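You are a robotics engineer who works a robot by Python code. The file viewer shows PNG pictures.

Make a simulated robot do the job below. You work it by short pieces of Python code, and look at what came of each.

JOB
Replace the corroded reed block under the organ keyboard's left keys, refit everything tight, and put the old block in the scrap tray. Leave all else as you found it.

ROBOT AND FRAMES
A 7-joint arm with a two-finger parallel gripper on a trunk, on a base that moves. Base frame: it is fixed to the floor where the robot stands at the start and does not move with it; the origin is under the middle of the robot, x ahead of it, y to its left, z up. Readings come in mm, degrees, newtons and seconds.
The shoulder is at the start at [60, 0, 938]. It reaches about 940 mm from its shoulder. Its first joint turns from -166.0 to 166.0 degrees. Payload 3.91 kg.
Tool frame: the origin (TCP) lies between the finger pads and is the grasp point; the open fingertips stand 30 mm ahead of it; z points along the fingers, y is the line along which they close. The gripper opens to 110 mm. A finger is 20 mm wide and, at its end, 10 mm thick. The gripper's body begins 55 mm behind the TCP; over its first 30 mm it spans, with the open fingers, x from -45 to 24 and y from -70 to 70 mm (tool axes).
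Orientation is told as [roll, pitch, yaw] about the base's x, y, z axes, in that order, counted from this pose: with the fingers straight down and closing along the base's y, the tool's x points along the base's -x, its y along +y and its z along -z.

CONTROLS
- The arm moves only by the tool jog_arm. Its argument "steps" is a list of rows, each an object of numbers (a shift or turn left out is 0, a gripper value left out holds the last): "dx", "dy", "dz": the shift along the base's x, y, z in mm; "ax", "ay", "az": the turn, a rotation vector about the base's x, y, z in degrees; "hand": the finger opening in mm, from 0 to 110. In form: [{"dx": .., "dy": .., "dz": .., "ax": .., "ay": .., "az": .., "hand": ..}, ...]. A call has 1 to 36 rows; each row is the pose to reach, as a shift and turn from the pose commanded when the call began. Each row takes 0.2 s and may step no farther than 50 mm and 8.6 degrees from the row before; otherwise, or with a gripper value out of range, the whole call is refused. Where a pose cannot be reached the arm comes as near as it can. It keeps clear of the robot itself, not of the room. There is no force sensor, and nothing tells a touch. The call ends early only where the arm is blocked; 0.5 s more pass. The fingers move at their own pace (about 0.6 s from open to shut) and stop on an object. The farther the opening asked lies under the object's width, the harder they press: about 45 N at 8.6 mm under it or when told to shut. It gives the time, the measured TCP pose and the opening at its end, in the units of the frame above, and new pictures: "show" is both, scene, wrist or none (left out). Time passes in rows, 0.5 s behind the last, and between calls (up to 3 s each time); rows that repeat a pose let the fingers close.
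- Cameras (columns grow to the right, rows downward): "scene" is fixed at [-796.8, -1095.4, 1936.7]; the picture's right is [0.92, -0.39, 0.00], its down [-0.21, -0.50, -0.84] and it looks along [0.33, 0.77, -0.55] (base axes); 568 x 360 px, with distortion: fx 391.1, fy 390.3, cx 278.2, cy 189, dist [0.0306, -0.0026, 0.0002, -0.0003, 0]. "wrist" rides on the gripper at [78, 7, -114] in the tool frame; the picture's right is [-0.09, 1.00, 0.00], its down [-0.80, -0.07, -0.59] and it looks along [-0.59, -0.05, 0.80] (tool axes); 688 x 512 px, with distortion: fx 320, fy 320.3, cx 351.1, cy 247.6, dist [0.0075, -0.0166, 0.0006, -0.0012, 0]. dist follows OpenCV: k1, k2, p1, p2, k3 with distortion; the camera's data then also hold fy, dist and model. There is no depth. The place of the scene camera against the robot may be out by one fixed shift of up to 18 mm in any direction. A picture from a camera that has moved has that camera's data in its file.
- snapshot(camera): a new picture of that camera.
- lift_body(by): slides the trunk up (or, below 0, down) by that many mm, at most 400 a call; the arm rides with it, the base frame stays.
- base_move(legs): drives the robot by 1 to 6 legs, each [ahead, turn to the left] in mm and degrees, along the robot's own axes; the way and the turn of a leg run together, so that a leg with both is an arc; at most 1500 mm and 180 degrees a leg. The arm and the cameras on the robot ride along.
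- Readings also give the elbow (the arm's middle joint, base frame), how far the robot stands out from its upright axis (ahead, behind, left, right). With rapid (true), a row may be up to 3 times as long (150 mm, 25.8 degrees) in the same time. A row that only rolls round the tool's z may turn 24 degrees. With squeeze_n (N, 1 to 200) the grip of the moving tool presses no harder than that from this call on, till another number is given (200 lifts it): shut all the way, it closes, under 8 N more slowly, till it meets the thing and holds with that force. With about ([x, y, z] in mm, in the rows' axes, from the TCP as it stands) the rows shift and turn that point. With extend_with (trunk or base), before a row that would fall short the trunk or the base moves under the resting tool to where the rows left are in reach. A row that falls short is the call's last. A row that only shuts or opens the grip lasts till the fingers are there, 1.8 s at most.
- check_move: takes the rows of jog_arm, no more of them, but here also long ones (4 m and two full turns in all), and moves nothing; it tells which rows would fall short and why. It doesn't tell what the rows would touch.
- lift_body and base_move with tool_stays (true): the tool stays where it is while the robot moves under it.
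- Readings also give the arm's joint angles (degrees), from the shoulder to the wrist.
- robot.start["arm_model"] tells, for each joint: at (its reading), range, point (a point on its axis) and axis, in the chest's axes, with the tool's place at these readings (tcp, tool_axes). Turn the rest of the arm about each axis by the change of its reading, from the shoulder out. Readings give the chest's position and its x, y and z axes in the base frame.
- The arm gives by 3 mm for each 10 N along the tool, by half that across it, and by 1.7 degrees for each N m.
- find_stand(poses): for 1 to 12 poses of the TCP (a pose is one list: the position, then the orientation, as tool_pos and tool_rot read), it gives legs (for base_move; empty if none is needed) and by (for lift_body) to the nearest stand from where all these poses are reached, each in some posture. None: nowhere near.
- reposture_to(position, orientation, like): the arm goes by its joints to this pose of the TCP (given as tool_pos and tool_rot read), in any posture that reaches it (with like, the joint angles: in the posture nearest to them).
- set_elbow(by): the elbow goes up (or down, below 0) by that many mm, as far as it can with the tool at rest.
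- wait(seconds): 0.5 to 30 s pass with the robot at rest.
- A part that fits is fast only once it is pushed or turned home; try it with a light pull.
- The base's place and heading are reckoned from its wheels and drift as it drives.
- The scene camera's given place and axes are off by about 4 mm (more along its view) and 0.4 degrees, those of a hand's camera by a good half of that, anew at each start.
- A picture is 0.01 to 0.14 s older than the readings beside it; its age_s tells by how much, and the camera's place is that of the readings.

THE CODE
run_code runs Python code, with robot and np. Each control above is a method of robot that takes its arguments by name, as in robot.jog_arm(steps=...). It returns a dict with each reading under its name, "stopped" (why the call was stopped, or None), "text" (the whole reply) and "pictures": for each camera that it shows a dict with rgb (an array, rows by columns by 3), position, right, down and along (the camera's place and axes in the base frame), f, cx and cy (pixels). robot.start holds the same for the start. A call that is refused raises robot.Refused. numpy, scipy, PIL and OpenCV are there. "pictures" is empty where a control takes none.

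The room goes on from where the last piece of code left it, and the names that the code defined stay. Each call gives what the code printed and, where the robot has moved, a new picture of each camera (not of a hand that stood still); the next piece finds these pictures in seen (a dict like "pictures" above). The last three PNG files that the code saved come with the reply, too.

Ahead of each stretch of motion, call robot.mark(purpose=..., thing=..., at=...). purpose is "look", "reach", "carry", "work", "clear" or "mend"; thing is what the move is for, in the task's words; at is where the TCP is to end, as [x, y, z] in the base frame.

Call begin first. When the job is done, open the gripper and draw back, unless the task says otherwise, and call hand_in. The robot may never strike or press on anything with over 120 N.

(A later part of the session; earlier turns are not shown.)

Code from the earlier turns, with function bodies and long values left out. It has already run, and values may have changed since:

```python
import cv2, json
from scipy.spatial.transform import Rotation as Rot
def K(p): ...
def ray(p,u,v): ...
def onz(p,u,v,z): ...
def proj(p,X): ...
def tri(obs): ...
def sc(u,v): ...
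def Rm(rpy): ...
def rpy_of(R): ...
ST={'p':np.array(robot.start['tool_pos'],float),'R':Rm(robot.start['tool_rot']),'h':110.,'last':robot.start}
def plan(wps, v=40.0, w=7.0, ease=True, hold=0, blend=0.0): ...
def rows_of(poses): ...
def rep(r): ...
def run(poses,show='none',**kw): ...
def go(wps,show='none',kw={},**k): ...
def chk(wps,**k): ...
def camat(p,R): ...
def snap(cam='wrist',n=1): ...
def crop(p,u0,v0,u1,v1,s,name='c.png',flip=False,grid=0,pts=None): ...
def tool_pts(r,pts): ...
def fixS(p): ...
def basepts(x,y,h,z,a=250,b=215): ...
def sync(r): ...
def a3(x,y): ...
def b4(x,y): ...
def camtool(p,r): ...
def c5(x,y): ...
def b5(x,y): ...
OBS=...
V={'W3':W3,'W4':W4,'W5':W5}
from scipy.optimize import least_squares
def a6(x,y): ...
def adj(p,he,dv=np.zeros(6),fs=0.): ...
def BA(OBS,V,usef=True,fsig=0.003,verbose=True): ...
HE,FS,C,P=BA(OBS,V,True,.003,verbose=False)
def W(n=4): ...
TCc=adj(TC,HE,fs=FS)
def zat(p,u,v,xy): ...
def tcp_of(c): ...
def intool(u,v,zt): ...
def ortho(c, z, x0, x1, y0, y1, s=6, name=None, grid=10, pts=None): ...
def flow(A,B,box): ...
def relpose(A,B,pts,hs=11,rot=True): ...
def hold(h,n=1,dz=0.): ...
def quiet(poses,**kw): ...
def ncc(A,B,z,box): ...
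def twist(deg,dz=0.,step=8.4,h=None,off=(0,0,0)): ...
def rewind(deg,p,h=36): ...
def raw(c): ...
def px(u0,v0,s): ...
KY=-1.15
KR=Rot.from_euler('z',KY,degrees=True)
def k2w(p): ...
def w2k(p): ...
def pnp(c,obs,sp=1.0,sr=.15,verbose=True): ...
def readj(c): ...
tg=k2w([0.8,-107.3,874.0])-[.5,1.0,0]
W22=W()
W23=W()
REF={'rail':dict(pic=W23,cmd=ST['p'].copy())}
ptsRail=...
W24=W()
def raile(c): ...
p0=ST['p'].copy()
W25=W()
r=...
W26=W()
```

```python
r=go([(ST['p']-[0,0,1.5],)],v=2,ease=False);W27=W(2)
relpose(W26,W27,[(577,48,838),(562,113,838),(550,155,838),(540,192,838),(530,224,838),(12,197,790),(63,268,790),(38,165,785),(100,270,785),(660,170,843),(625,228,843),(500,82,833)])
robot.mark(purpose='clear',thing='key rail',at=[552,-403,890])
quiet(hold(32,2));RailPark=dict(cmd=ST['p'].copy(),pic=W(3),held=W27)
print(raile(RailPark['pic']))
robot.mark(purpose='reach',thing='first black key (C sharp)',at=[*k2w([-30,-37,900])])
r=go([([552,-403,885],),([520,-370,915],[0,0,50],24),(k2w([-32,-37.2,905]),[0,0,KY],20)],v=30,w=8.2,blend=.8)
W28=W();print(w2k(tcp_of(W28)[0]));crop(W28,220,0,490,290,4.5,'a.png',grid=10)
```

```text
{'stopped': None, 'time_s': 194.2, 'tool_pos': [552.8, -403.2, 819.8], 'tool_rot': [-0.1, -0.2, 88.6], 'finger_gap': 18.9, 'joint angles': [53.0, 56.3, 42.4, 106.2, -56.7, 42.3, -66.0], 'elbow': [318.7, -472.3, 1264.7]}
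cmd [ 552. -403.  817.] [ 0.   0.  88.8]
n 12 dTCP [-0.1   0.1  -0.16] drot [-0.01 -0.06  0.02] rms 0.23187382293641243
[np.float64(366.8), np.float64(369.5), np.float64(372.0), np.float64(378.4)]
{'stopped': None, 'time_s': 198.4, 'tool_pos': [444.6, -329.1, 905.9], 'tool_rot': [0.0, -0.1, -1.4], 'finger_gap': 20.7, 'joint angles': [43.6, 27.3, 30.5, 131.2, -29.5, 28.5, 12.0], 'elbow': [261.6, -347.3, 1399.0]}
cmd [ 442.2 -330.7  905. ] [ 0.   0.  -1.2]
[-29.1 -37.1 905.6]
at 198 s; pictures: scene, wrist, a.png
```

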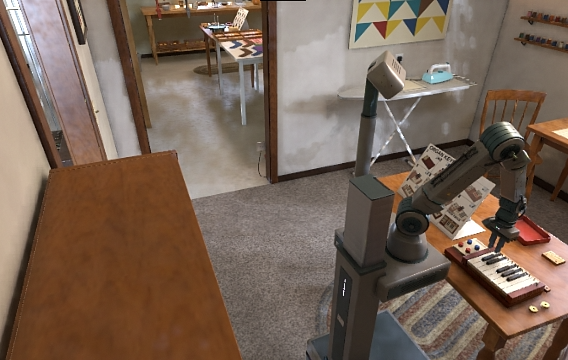

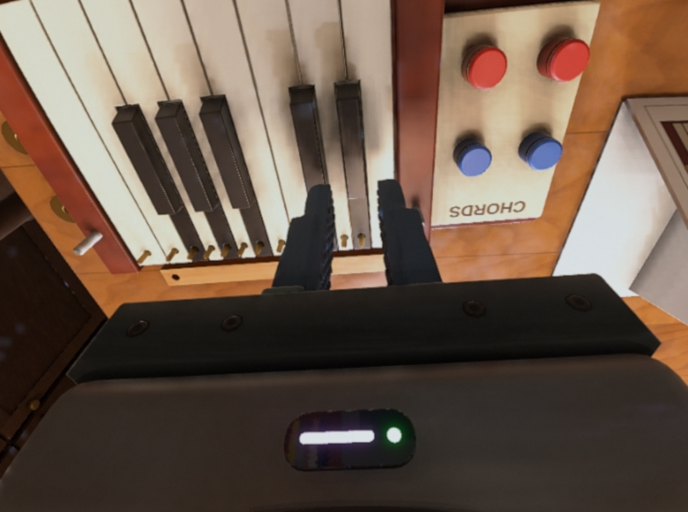

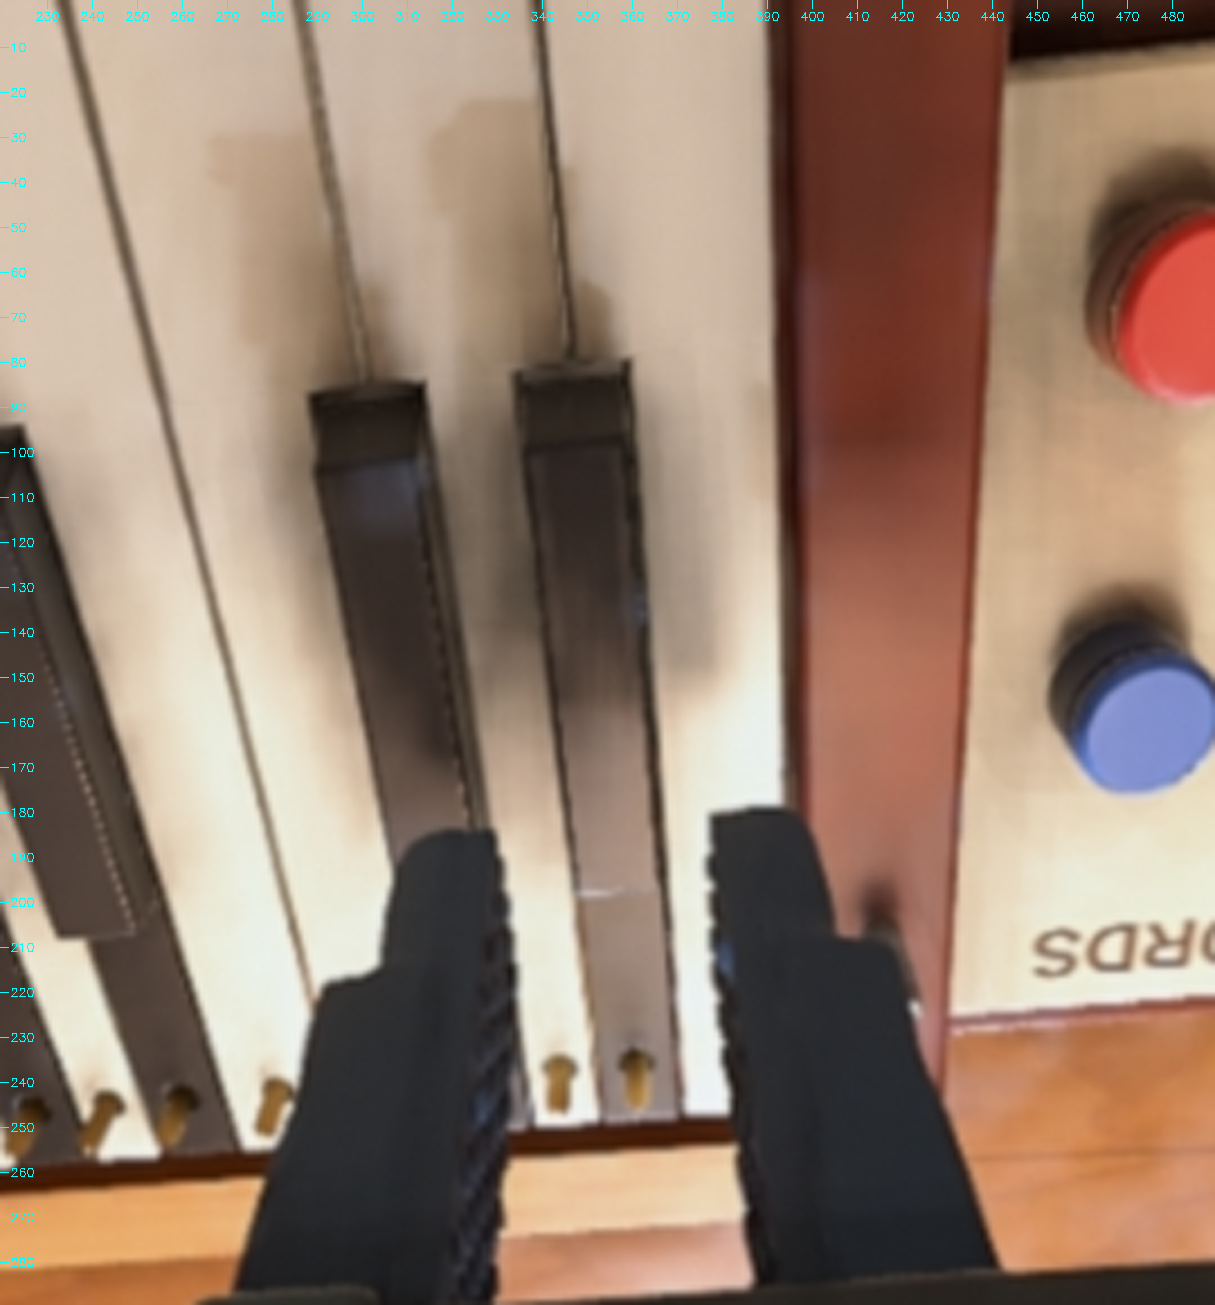

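```python
def kcam(c):
    q=dict(c);q['position']=w2k(c['position'])
    for k in('right','down','along'): q[k]=KR.inv().apply(c[k])
    return q
def kortho(c,*a,**k): return ortho(kcam(c),*a,**k)
a28=px(220,0,4.5)
V['W28']=v28=raw(W28)
OBS['bkC#frontL'].append((v28,*a28(623,441)));OBS['bkD#frontR'].append((v28,*a28(318,470)));OBS['bkC#rearL'].append((v28,*a28(655,891)))
OBS['holeD'].append((v28,*a28(561,1068)));OBS['holeF'].append((v28,*a28(277,1091)));OBS['tipC#'].append((v28,*a28(639,1100)));OBS['tipF'].append((v28,*a28(266,1126)))
OBS['red1'].append((v28,487.5,67.5));OBS['red2'].append((v28,569.5,60.5));OBS['blue1'].append((v28,475,160.5));OBS['blue2'].append((v28,545.5,154.5));OBS['panelfrontL'].append((v28,600,2))
_,_,C,P=BA(OBS,V,verbose=False);print(w2k(tcp_of(C['W28'])[0]))
kortho(C['W28'],843.5,-100,40,-110,15,8,'a.png',10);kortho(C['W28'],833.3,-100,40,-110,15,8,'b.png',10);
```

```text
[-29.9 -37.1 906.8]
at 198 s; pictures: a.png, b.png
```

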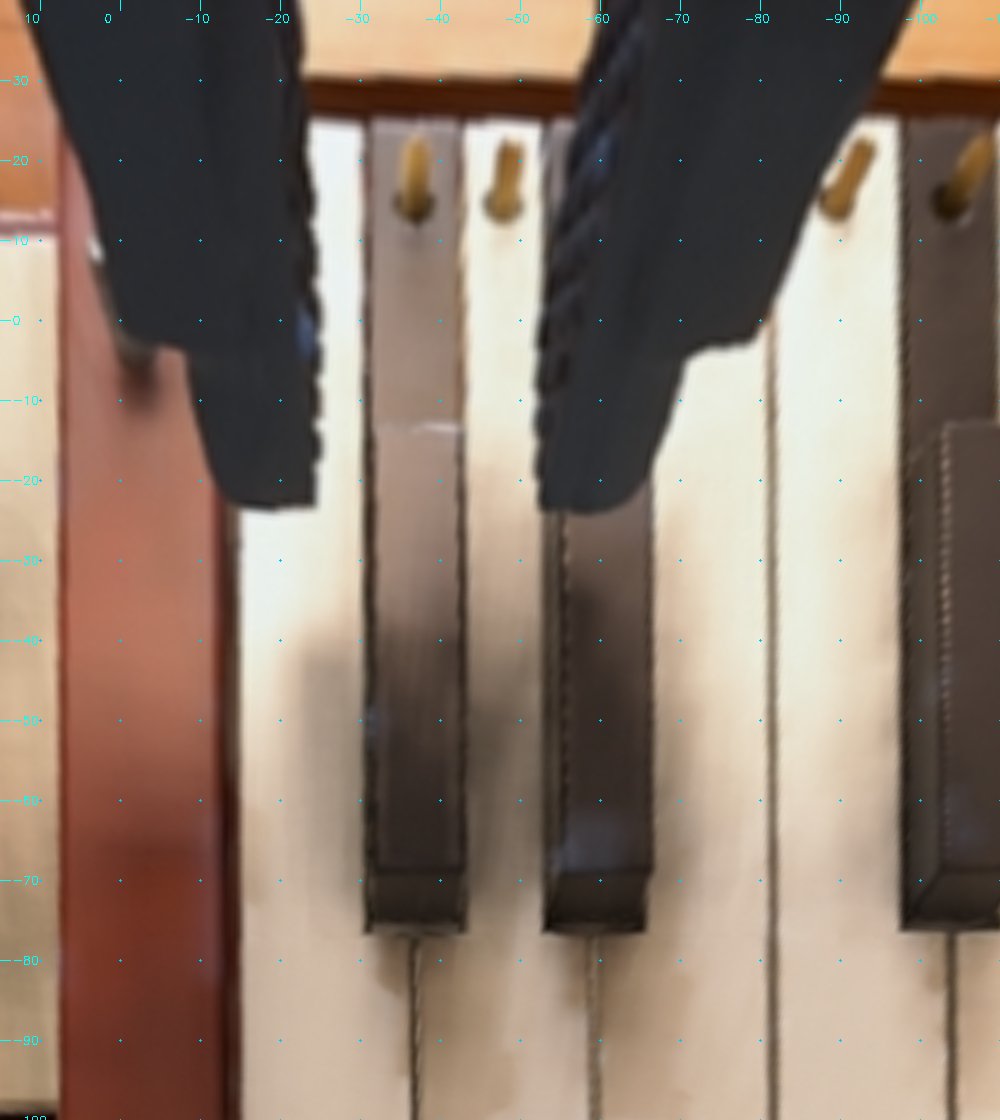

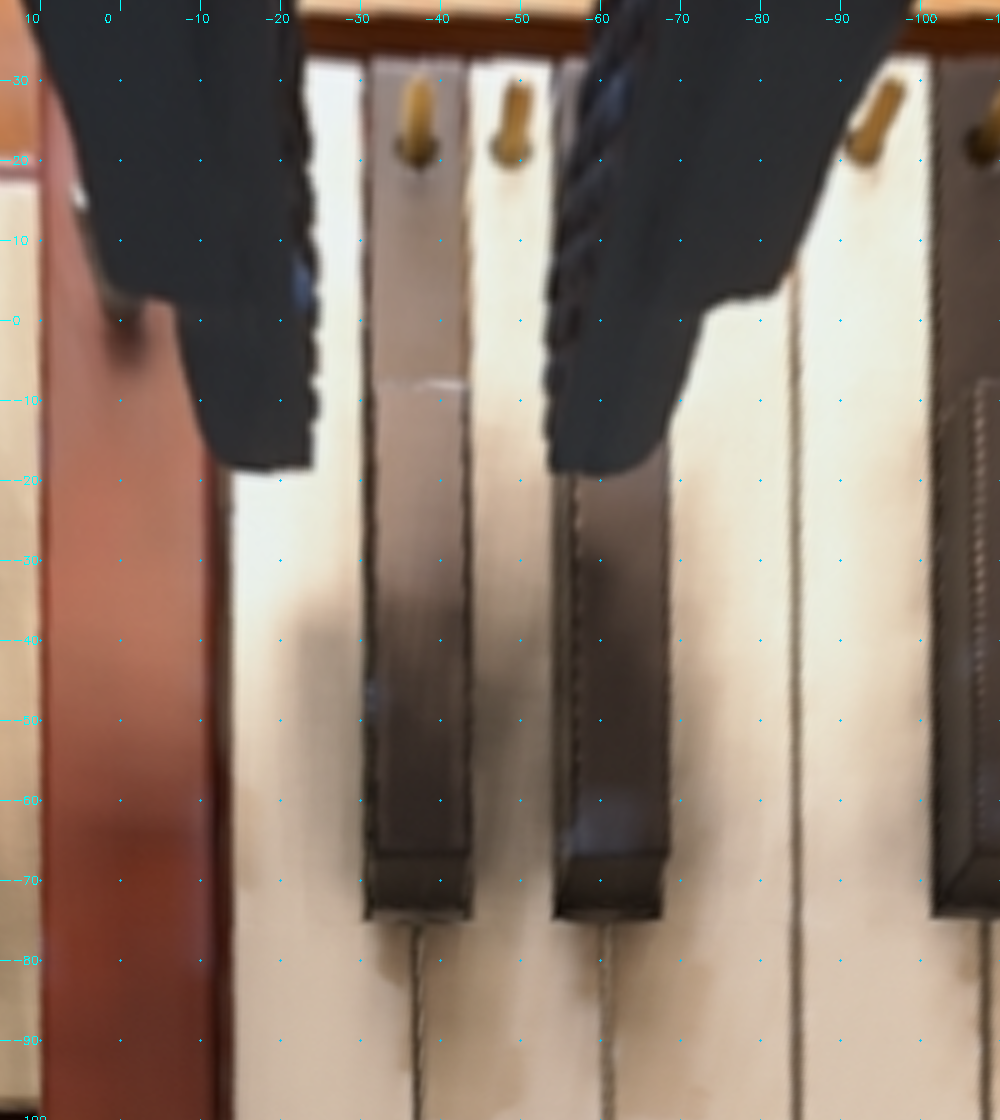

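```python
def gray(im): return cv2.cvtColor(im,cv2.COLOR_RGB2GRAY).astype('f4')
def hidden(u,v,gap):
    # is this pixel on or near the hand?
    if v>300-(u-130)*0.052-6 or u<4 or u>683 or v<4: return True
    for s in(-1,1):
        poly=proj(TCc,[[x,s*y,z] for x in(-11,11) for y,z in((gap/2,31),(gap/2+12,31),(gap/2+20,12),(gap/2+25,-55),(gap/2,-55))])
        if cv2.pointPolygonTest(cv2.convexHull(poly.astype('f4')),(float(u),float(v)),True)>-1: return True
    return False
def loc(c,ref,feats,gaps=(20,20),hw=5.,s=3,verbose=True,sp=2.,sr=.25):
    obs=[];kc,kr=kcam(c),kcam(ref)
    for f in feats:
        f=np.array(f,float);cs=[f+[a*hw,b*hw,0] for a in(-1,0,1) for b in(-1,0,1)]
        if any(hidden(u,v,g) for q,g in((kc,gaps[0]),(kr,gaps[1])) for u,v in proj(q,cs)): continue
        m=4.
        T=gray(ortho(kr,f[2],f[0]-hw,f[0]+hw,f[1]-hw,f[1]+hw,s,grid=0));I=gray(ortho(kc,f[2],f[0]-hw-m,f[0]+hw+m,f[1]-hw-m,f[1]+hw+m,s,grid=0))
        res=cv2.matchTemplate(I,T,cv2.TM_CCOEFF_NORMED);_,q,_,l=cv2.minMaxLoc(res)
        Wm=np.array([[1,0,l[0]],[0,1,l[1]]],'f4')
        try: q,Wm=cv2.findTransformECC(T,I,Wm,cv2.MOTION_TRANSLATION,(3,60,1e-5),None,3)
        except Exception: continue
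        if q<.85: continue
        g=f+[-(Wm[1,2]/s-m),-(Wm[0,2]/s-m),0]
        obs.append((k2w(f),proj(kc,g)[0]))
    if verbose: print('n',len(obs),end=' ')
    if len(obs)<4: print('too few');return c
    return pnp(c,obs,sp=sp,sr=sr,verbose=verbose)
FIX=[[-74.8,y,833.3] for y in(-107.7,-131.2,-154.7)]+[[20.8,y,835] for y in(-92.4,-107.7,-119.4,-131.2,-143,-154.7,-169.5,-190.5)]+[[-14,y,843.5] for y in(-107.7,-131.2,-154.7)]+[[-127,y,833] for y in(-107.7,-131.2,-154.7,-178.3,-202)]
FIX+=[[-27.5+a,34.5+b,832.8] for a,b in((6,6),(6,-6))]+[[-27.3+a,74.5+b,832.5] for a,b in((6,6),(6,-6))]+[[-74.6+a,y+b,832] for y in(35,75.5) for a,b in((6,6),(6,-6))]+[[14,y,819] for y in(32,45,58,72)]+[[25.4,91.4,819.2],[-98.3,90.8,818.8],[36.3,9.6,834.4],[36.3,-11.5,834.4],[-128.5,9.6,834],[36.4,-225.5,834.1],[-128.5,-225.5,833.4],[31.5,-101,833.3],[31.5,-124.5,833.3],[31.5,-148,833.3],[-2,0,834.4]]
KEYF=[[-74.8,y,833.3] for y in(-37.2,-60.7)]+[[-127,y,833] for y in(-37.2,-60.7,-84.2)]+[[20.8,y,835] for y in(-21.8,-37.2,-48.9,-60.7,-75.2)]
def ktcp(c): t,R=tcp_of(c);return w2k(t)
def kmove(c,target):
    # commanded position that brings the hand from its measured place to target (keyboard frame)
    return ST['p']+k2w(target)-tcp_of(c)[0]
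R28=C['W28']
robot.mark(purpose='reach',thing='first black key (C sharp)',at=[*k2w([-28,-37.2,865.5])])
r=go([(k2w([-28.8,-36.3,878]),None,15)],v=9)
W29=loc(W(),R28,FIX+KEYF,(15,20.7))
crop(W29,290,130,430,290,7,'a.png',grid=10)
kortho(W29,843.5,-85,0,-85,-5,12,'b.png',10,pts=[w2k(tcp_of(W29)[0]+tcp_of(W29)[1].apply([x,y,30])) for x in(-10,10) for y in(-18.5,-8.5,8.5,18.5)]);
```

```text
{'stopped': None, 'time_s': 199.9, 'tool_pos': [445.4, -329.8, 879.1], 'tool_rot': [0.0, -0.2, -1.4], 'finger_gap': 15.4, 'joint angles': [39.5, 30.9, 25.9, 131.3, -33.2, 24.5, 15.6], 'elbow': [286.9, -351.5, 1386.8]}
cmd [ 445.4 -329.8  878. ] [ 0.   0.  -1.2]
n 26 pnp d [-0.45 -0.64  0.04 -0.16 -0.29 -0.09] rms 0.8 TCP k [-27.84 -36.52 879.16] [-0.09 -0.54 -1.5 ]
at 200 s; pictures: scene, wrist, a.png, b.png
```

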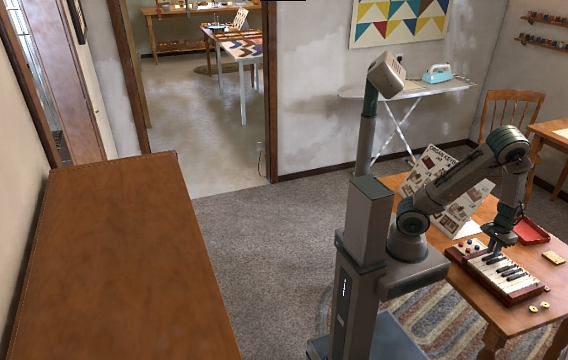

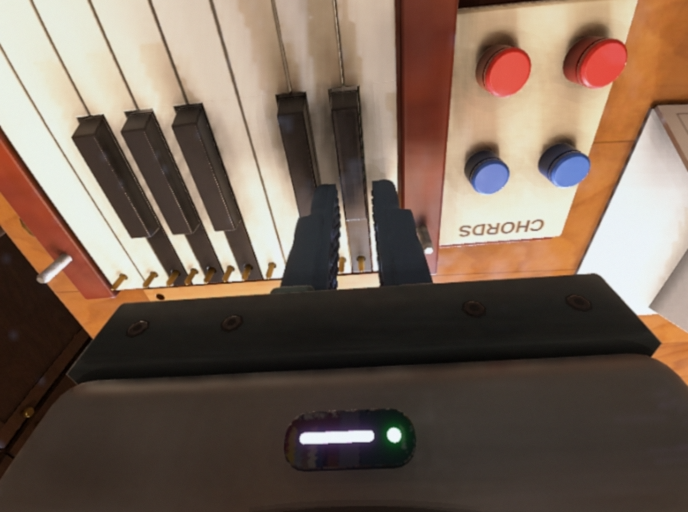

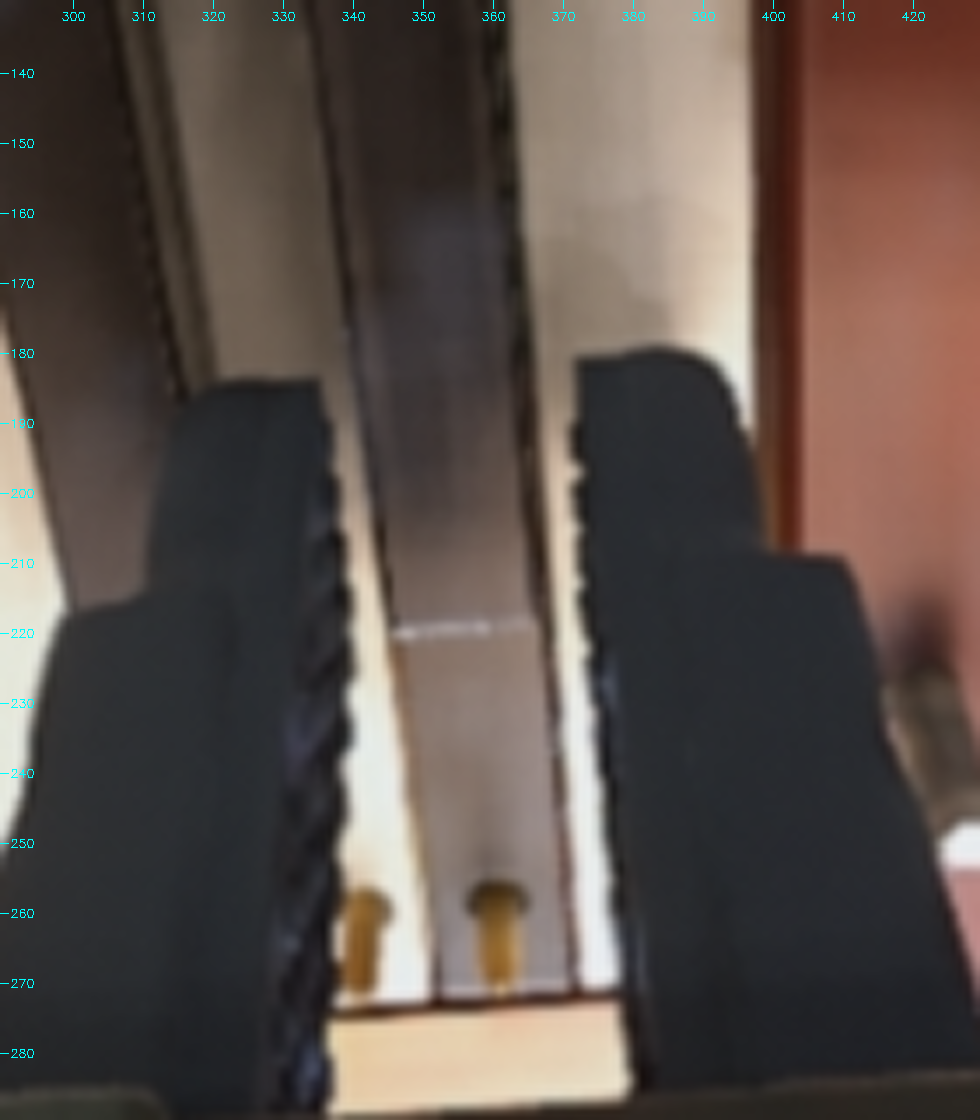

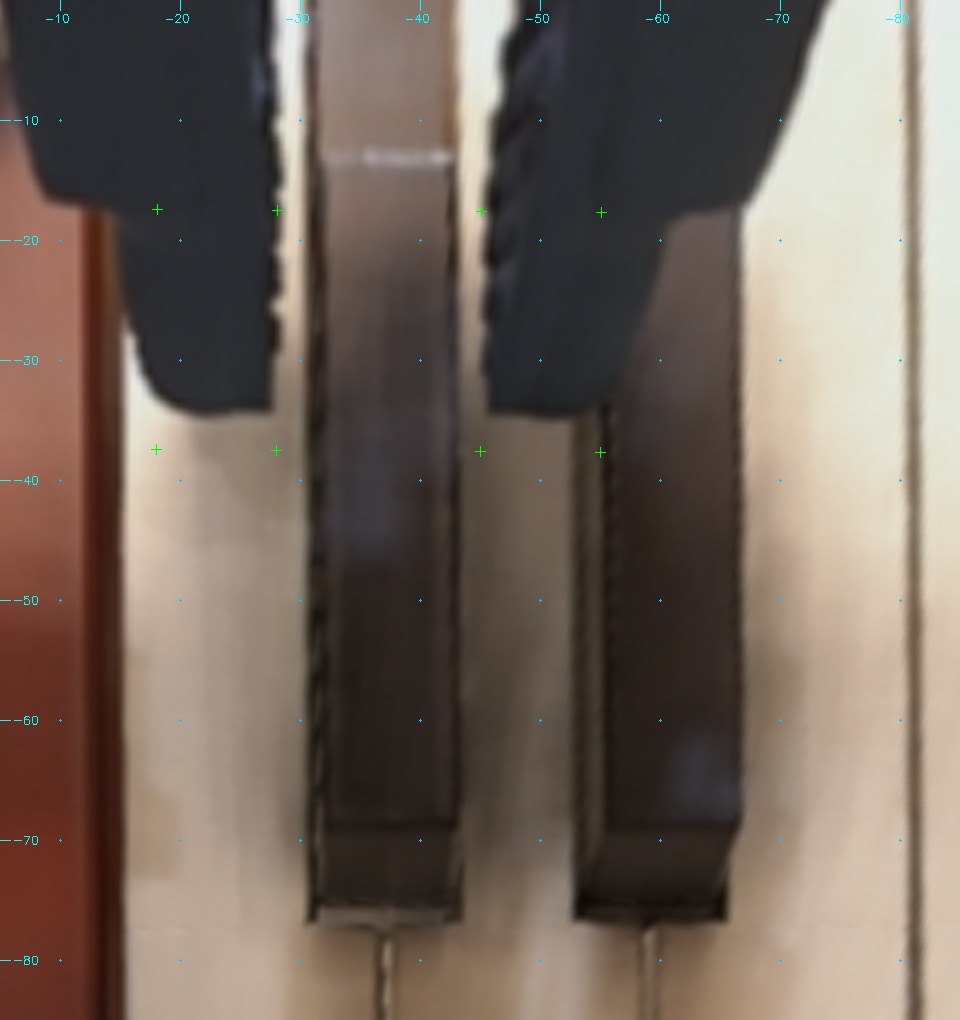

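```python
print(ST['p'],ST['h'])
p1=kmove(W29,[-28,-35.9,865.8]);p2=kmove(W29,[-28,-37.0,865.8])
robot.mark(purpose='reach',thing='first black key (C sharp)',at=[*k2w([-28,-37.2,865.8])])
r=go([(p1+[0,0,8],None,15),(p1,None,15)],v=5)
W30=loc(W(),W29,FIX+KEYF,(15,15))
if ktcp(W30)[2]<868:
    r=run([(p2,ST['R'],0.),(p2,ST['R'],0.),(p2,ST['R'],0.)])
    W31=loc(W(),W29,FIX+KEYF,(12,15))
    crop(W31,290,70,430,290,5,'a.png',grid=10)
```

```text
[ 445.4 -329.8  878. ] 15.0
{'stopped': None, 'time_s': 201.2, 'tool_pos': [446.0, -329.2, 865.1], 'tool_rot': [0.0, -0.1, -1.4], 'finger_gap': 15.4, 'joint angles': [37.5, 32.7, 23.7, 131.2, -34.8, 22.5, 17.1], 'elbow': [297.5, -350.9, 1375.1]}
cmd [ 445.2 -329.2  864.6] [ 0.   0.  -1.2]
n 27 pnp d [-1.05  0.05 -0.65 -0.15 -0.26 -0.07] rms 0.59 TCP k [-27.22 -36.48 865.67] [-0.05 -0.5  -1.44]
{'stopped': None, 'time_s': 202.0, 'tool_pos': [446.3, -328.8, 866.3], 'tool_rot': [0.0, -0.3, -1.4], 'finger_gap': 10.6, 'joint angles': [37.6, 32.7, 23.6, 131.2, -34.9, 22.3, 17.0], 'elbow': [297.5, -350.9, 1375.1]}
cmd [ 445.2 -330.3  864.6] [ 0.   0.  -1.2]
n 26 pnp d [-1.19  0.52 -0.4  -0.13 -0.25 -0.05] rms 0.62 TCP k [-27.57 -37.18 865.69] [-0.02 -0.69 -1.39]
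at 202 s; pictures: scene, wrist, a.png
```

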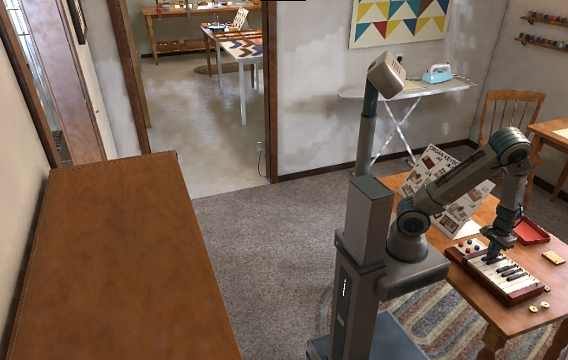

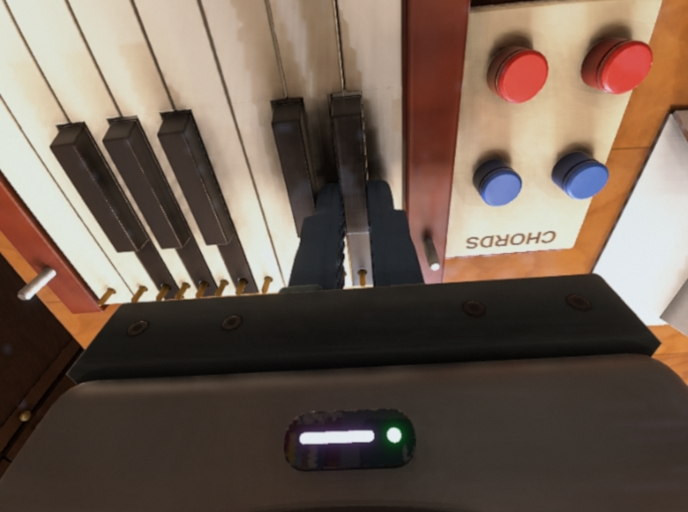

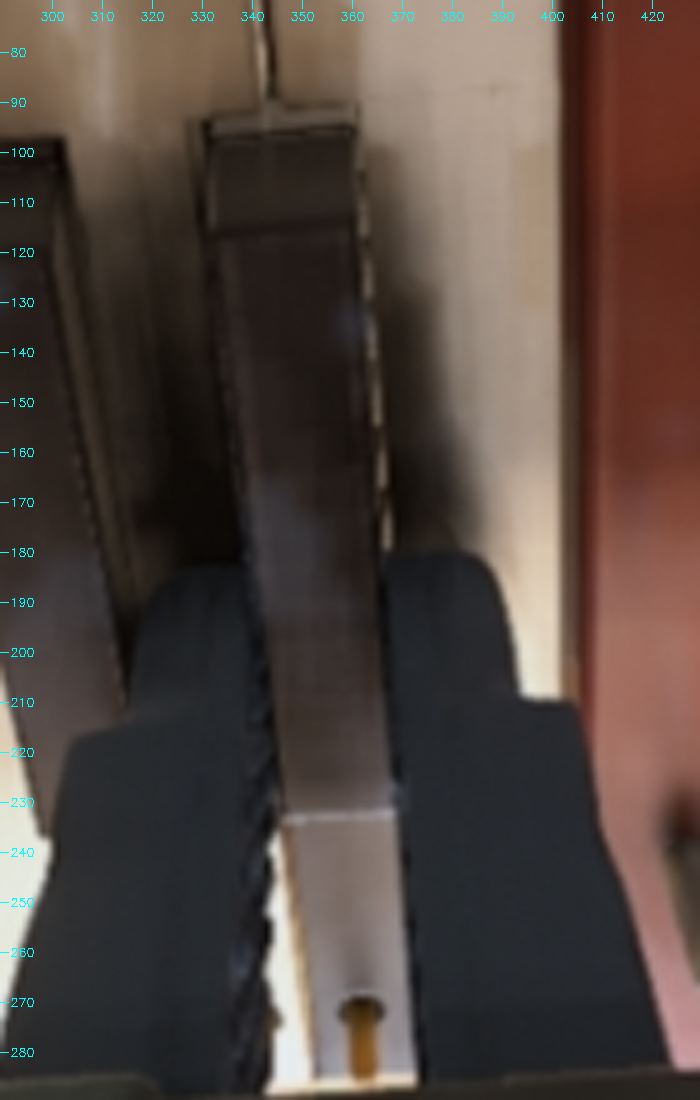

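```python
REF['C#']=dict(pic=W31,cmd=ST['p'].copy())
robot.mark(purpose='carry',thing='first black key (C sharp)',at=[640,-325,830])
r=go([(ST['p']+[0,0,5],)],v=2,ease=False)
W32=loc(W(),W31,FIX+KEYF,(11,11))
print('key front',flow(W31,W32,(335,104,357,126)),'key step',flow(W31,W32,(348,224,366,242)))
crop(W32,290,70,430,290,5,'a.png',grid=10)
```

```text
{'stopped': None, 'time_s': 203.1, 'tool_pos': [446.2, -330.2, 871.4], 'tool_rot': [0.0, -0.2, -1.4], 'finger_gap': 10.6, 'joint angles': [38.3, 32.0, 24.4, 131.2, -34.1, 23.2, 16.3], 'elbow': [294.2, -351.9, 1380.3]}
cmd [ 445.2 -330.3  869.6] [ 0.   0.  -1.2]
n 24 pnp d [-0.65 -0.29 -0.47  0.04 -0.21  0.03] rms 0.95 TCP k [-27.46 -37.42 870.89] [ 0.   -0.54 -1.44]
key front [0.1, -0.3, 0.95] key step [0.91, 0.11, 1.0]
at 203 s; pictures: scene, wrist, a.png
```

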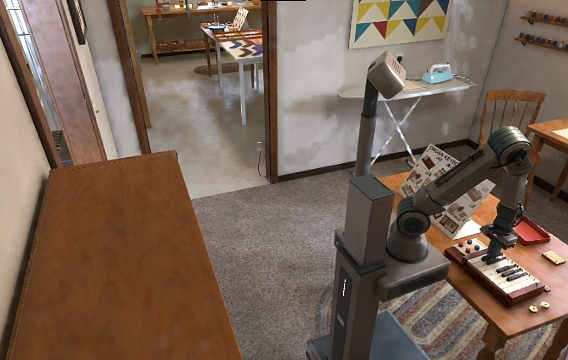

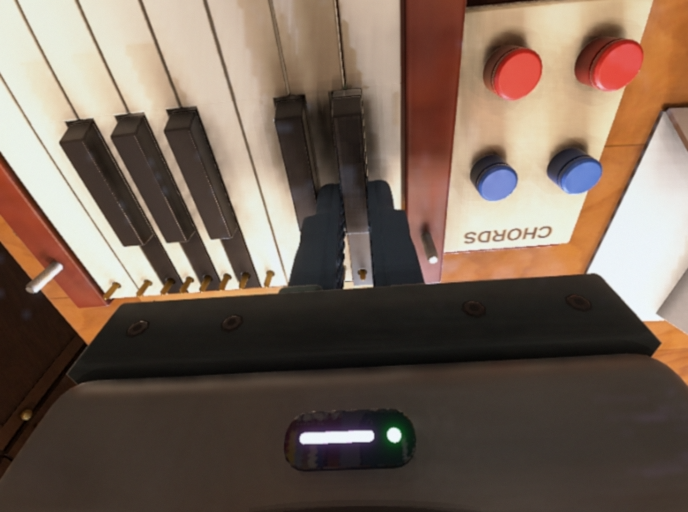

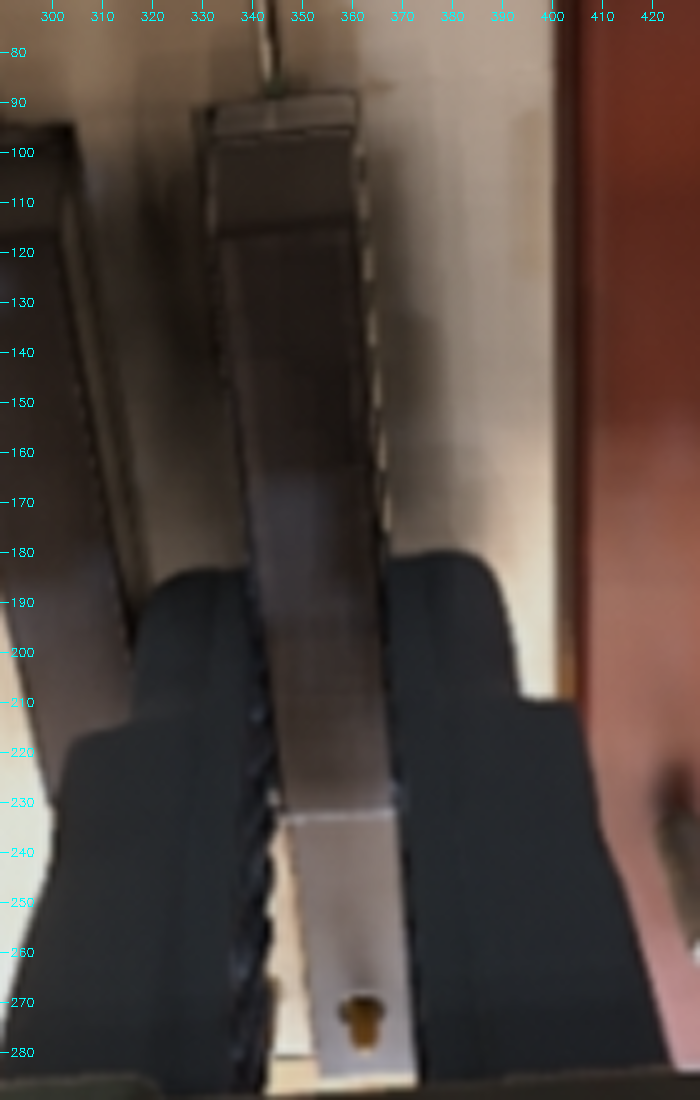

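```python
p0=ST['p'].copy()
r=go([([p0[0],p0[1],895.5],)],v=7)
W33=loc(W(),R28,FIX+KEYF[1:],(11,20.7));REF['C#']['up']=W33;REF['C#']['upcmd']=ST['p'].copy()
print('key front',flow(W31,W33,(335,104,357,126)),'key step',flow(W31,W33,(348,224,366,242)))
crop(W33,290,60,430,290,5,'a.png',grid=10)
r=go([([p0[0]+4,p0[1],915],),([600,-315,915],),([622,-312,885],),([622,-312,838],)],v=32,blend=.6)
W34=W();crop(W34,290,60,430,290,5,'b.png',grid=10)
```

```text
{'stopped': None, 'time_s': 204.8, 'tool_pos': [445.4, -330.1, 896.8], 'tool_rot': [0.0, -0.2, -1.4], 'finger_gap': 10.6, 'joint angles': [41.8, 28.5, 28.4, 131.2, -30.3, 27.0, 12.8], 'elbow': [270.9, -345.9, 1394.8]}
cmd [ 445.2 -330.3  895.5] [ 0.   0.  -1.2]
n 29 pnp d [-0.41 -0.34 -0.62 -0.04 -0.18 -0.03] rms 0.39 TCP k [-28.18 -37.52 897.09] [-0.1  -0.48 -1.49]
key front [0.76, -0.5, 0.89] key step [1.28, 0.39, 0.99]
{'stopped': None, 'time_s': 207.2, 'tool_pos': [623.3, -310.1, 839.6], 'tool_rot': [0.0, -0.2, -1.4], 'finger_gap': 10.6, 'joint angles': [28.3, 51.5, 26.3, 97.1, -32.9, 39.7, 17.0], 'elbow': [389.5, -356.7, 1288.6]}
cmd [ 622. -312.  838.] [ 0.   0.  -1.2]
at 207 s; pictures: scene, wrist, a.png, b.png
```

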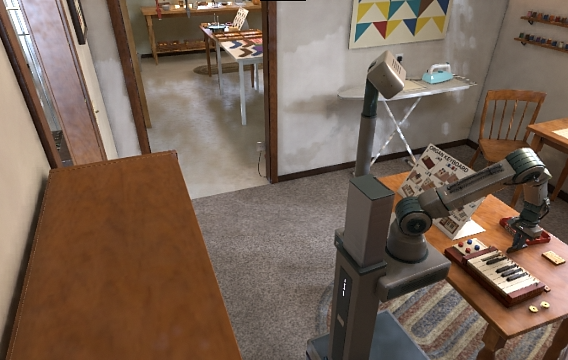

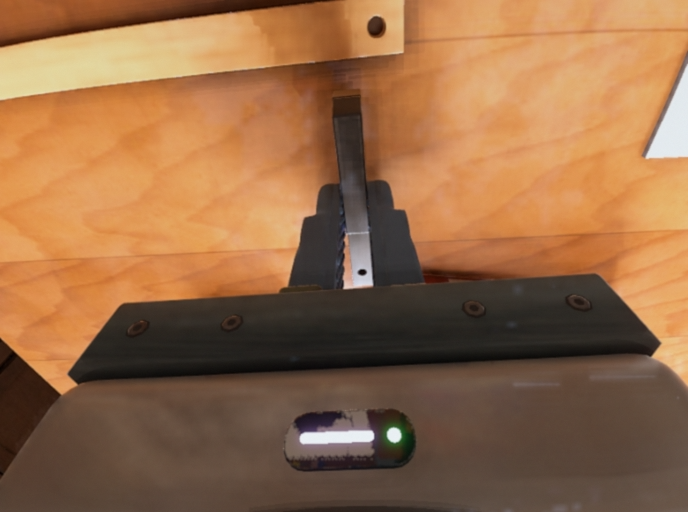

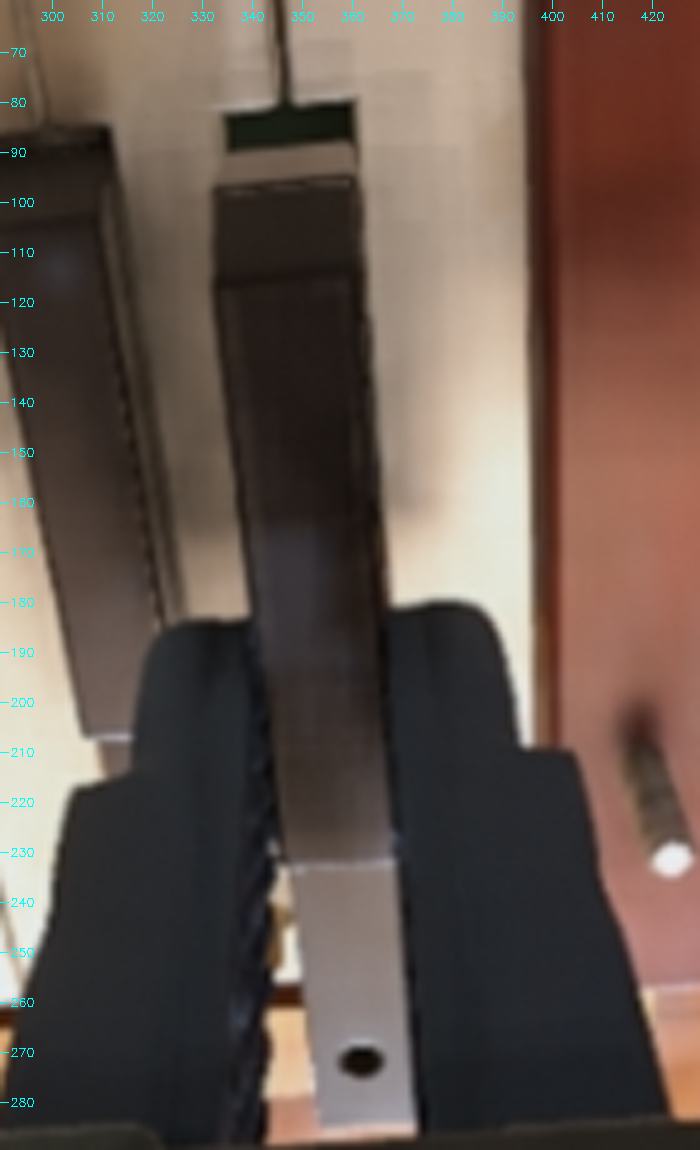

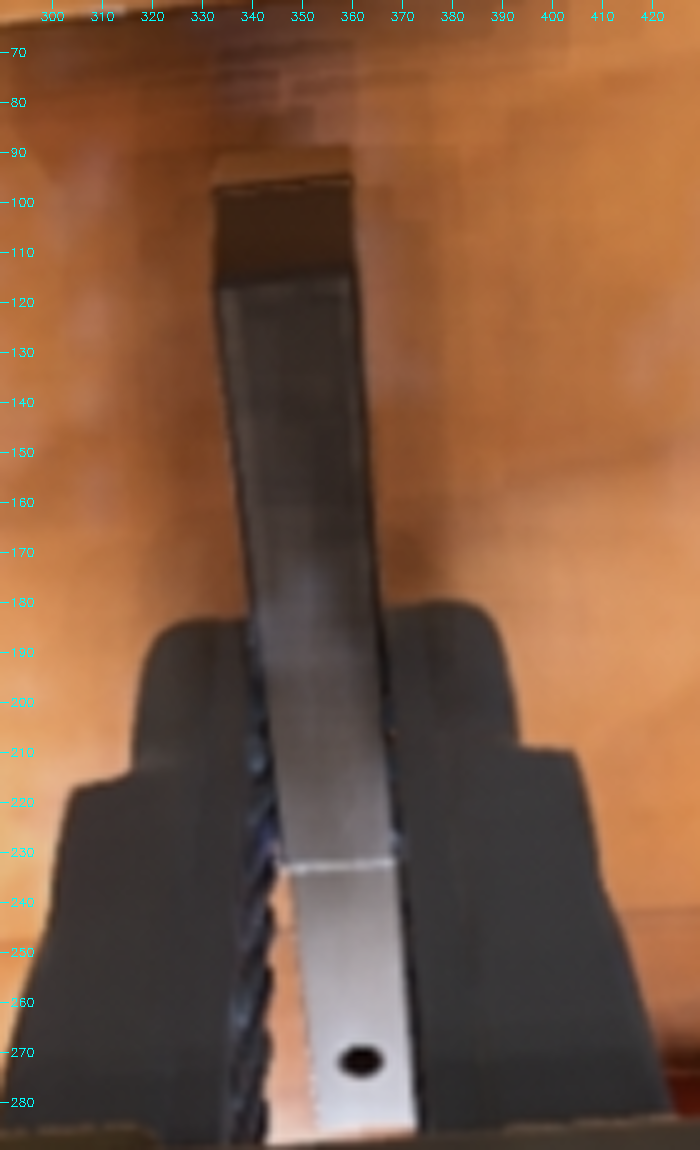

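```python
print('front face in tool',[zat(TCc,346,v,[46,0]) for v in (96.5,89.5)])
r=go([([622,-312,823.7],)],v=4)
W35=W();print(tcp_of(W35)[0],'key',flow(W34,W35,(335,104,357,126)),flow(W34,W35,(355,264,369,280)))
crop(W35,290,60,430,290,5,'b.png',grid=10)
```

```text
front face in tool [array([46. ,  0.1, 34.1]), array([46. , -0.1, 49.1])]
{'stopped': None, 'time_s': 208.5, 'tool_pos': [624.1, -311.7, 826.3], 'tool_rot': [0.0, 0.0, -1.4], 'finger_gap': 10.6, 'joint angles': [27.8, 53.0, 25.5, 96.6, -33.4, 38.8, 17.1], 'elbow': [394.2, -357.0, 1278.4]}
cmd [ 622.  -312.   823.7] [ 0.   0.  -1.2]
[ 624.5 -312.2  826.1] key [-0.13, -0.02, 0.96] [-0.0, -0.03, 1.0]
at 209 s; pictures: scene, wrist, b.png
```

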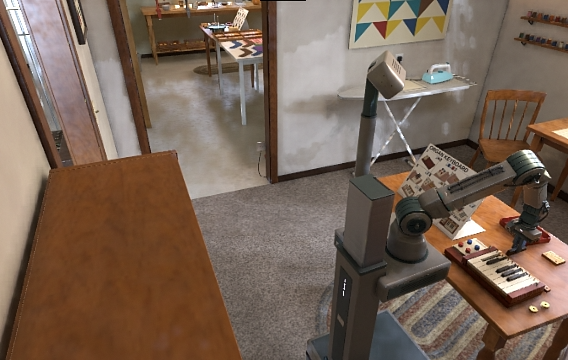

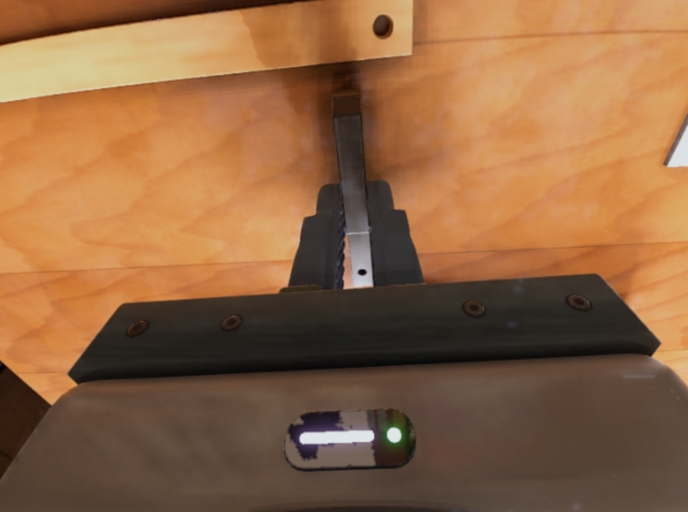

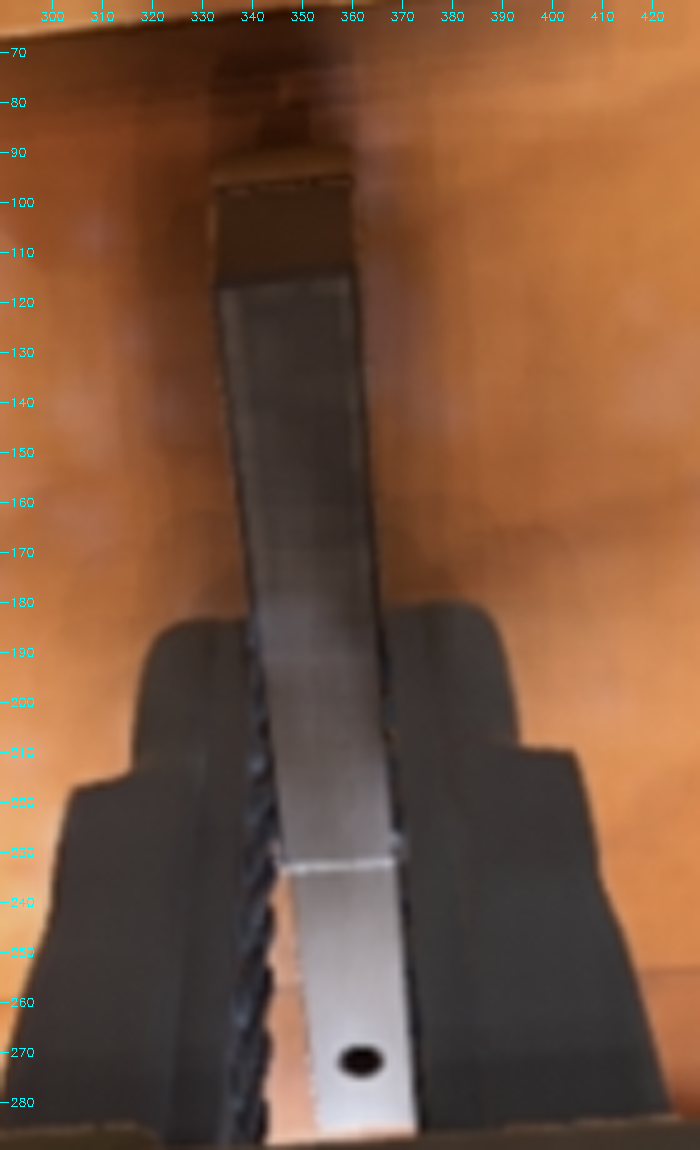

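```python
PARK={}
robot.mark(purpose='clear',thing='first black key (C sharp)',at=[622,-312,890])
quiet(hold(20,2));A=W();PARK['C#']=dict(cmd=ST['p'].copy(),pic=A,held=W35)
print('key',flow(W35,A,(335,104,357,126)),flow(W35,A,(355,264,369,280)))
crop(A,290,60,430,290,4,'b.png',grid=10)
robot.mark(purpose='reach',thing='second black key (D sharp)',at=[*k2w([-28,-60.7,865.8])])
q=k2w([-28.8,-60.7,0])[:2]
r=go([([622,-312,885],),([590,-320,905],),([q[0]+15,q[1],905],),([*q,890],),([*q,878],)],v=28,blend=.6)
W36=loc(W(),W29,FIX+KEYF[1:],(20,15))
crop(W36,290,60,450,290,5,'a.png',grid=10)
```

```text
key [1.97, 2.64, 0.92] [0.74, 2.21, 1.0]
{'stopped': None, 'time_s': 212.2, 'tool_pos': [443.9, -353.7, 877.4], 'tool_rot': [-0.1, 0.0, -1.4], 'finger_gap': 19.8, 'joint angles': [44.1, 32.0, 27.4, 129.9, -34.9, 25.7, 13.3], 'elbow': [279.0, -364.9, 1383.0]}
cmd [ 444.9 -354.2  878. ] [ 0.   0.  -1.2]
n 23 pnp d [-0.72 -1.   -0.54 -0.11 -0.25 -0.01] rms 1.09 TCP k [-28.12 -61.23 878.36] [-0.15 -0.4  -1.46]
at 212 s; pictures: scene, wrist, b.png, a.png
```

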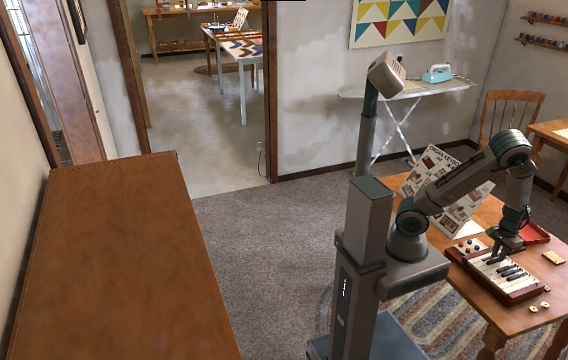

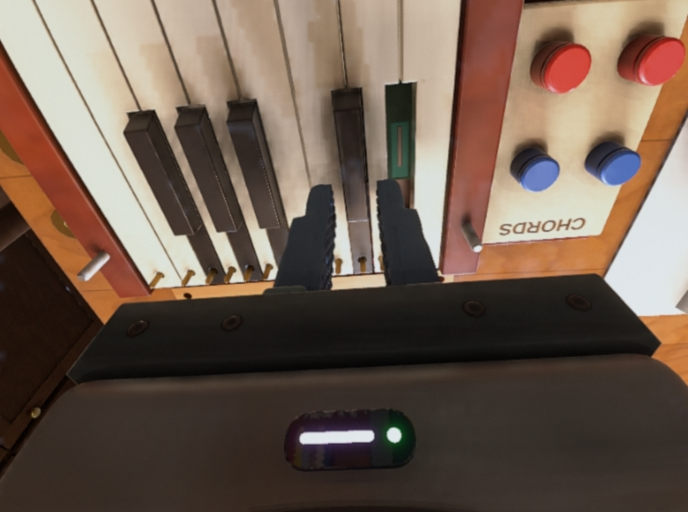

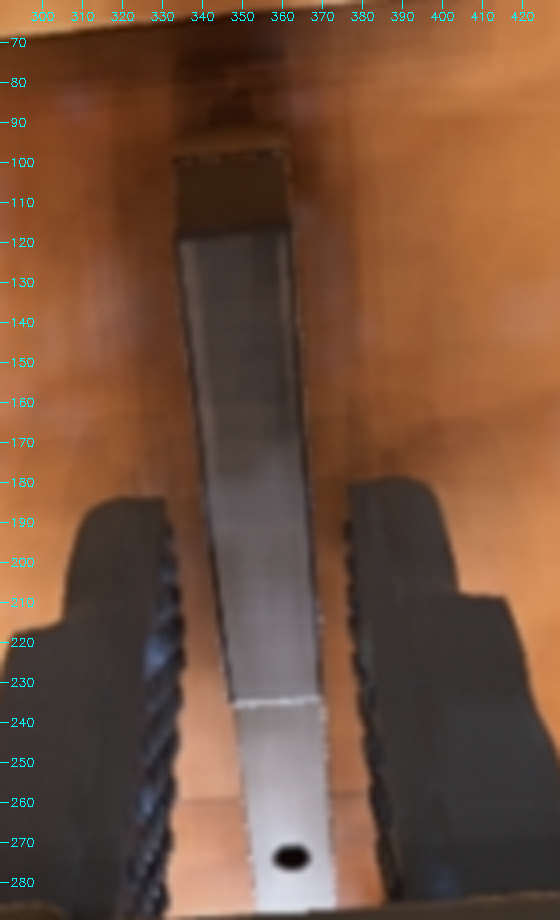

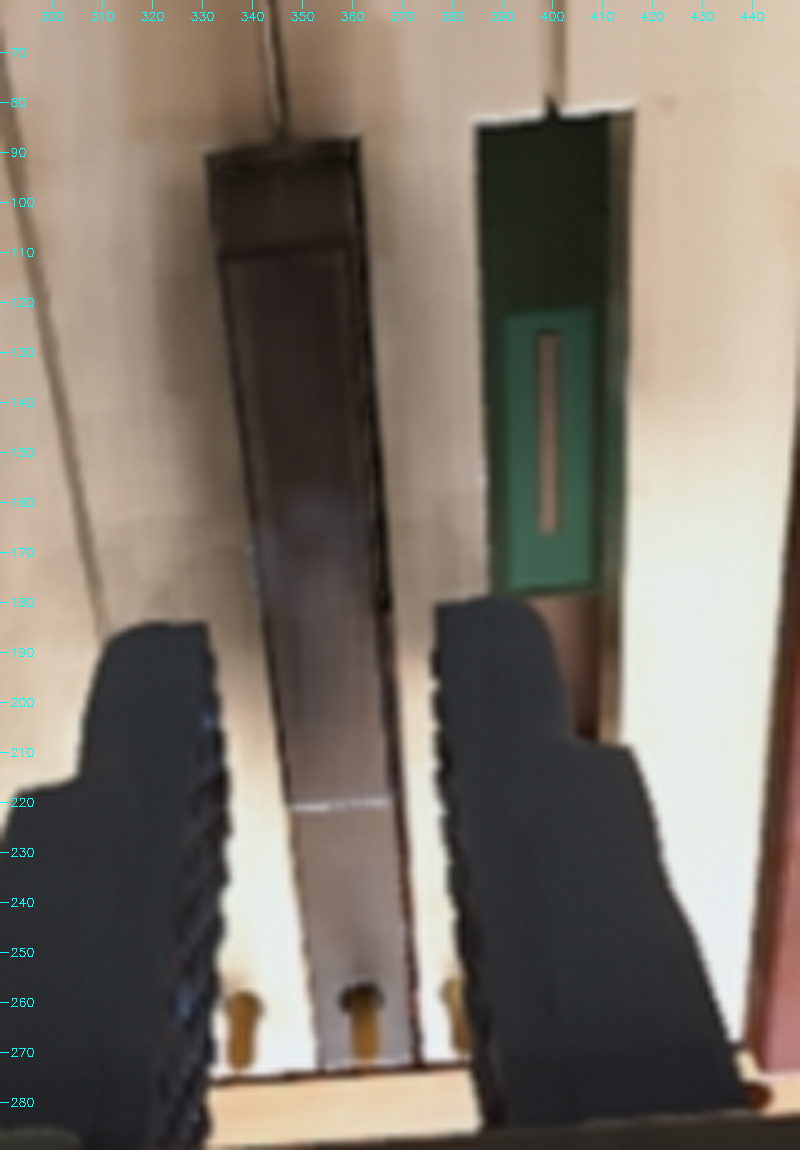

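```python
p1=kmove(W36,[-28,-60.7,865.8])
ps=plan([(p1,None,19)],v=5);r=run(ps+[(p1,ST['R'],0.)])
W37=loc(W(),W36,FIX+KEYF,(11,20));REF['D#']=dict(pic=W37,cmd=ST['p'].copy())
assert 9.5<r['finger_gap']<12
robot.mark(purpose='carry',thing='second black key (D sharp)',at=[622,-352,826])
r=go([(ST['p']+[0,0,31],)],v=5)
W38=loc(W(),R28,FIX+KEYF[2:],(11,20.7));REF['D#']['up']=W38;REF['D#']['upcmd']=ST['p'].copy()
print('key',flow(W37,W38,(335,104,357,126)),flow(W37,W38,(348,224,366,242)))
crop(W37,290,60,450,290,4,'a.png',grid=10);crop(W38,290,60,450,290,4,'b.png',grid=10)
```

```text
{'stopped': None, 'time_s': 213.8, 'tool_pos': [446.3, -353.8, 866.8], 'tool_rot': [-0.1, -0.1, -1.4], 'finger_gap': 11.0, 'joint angles': [42.4, 33.6, 25.4, 129.8, -36.3, 24.1, 14.7], 'elbow': [289.6, -368.8, 1374.4]}
cmd [ 445.  -353.7  865.4] [ 0.   0.  -1.2]
n 24 pnp d [ 0.48  0.29 -1.46 -0.14 -0.28  0.01] rms 0.27 TCP k [-27.15 -61.08 866.49] [-0.16 -0.46 -1.44]
{'stopped': None, 'time_s': 215.9, 'tool_pos': [446.3, -353.1, 898.8], 'tool_rot': [-0.1, -0.1, -1.4], 'finger_gap': 11.0, 'joint angles': [46.4, 29.5, 30.1, 129.6, -31.8, 28.5, 10.5], 'elbow': [264.1, -364.6, 1391.6]}
cmd [ 445.  -353.7  896.4] [ 0.   0.  -1.2]
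n 24 pnp d [-0.9   0.95 -0.49 -0.15 -0.23 -0.16] rms 1.13 TCP k [-26.98 -61.37 898.04] [-0.24 -0.32 -1.47]
key [0.55, -0.63, 0.91] [1.36, 0.17, 0.98]
at 216 s; pictures: scene, wrist, a.png, b.png
```

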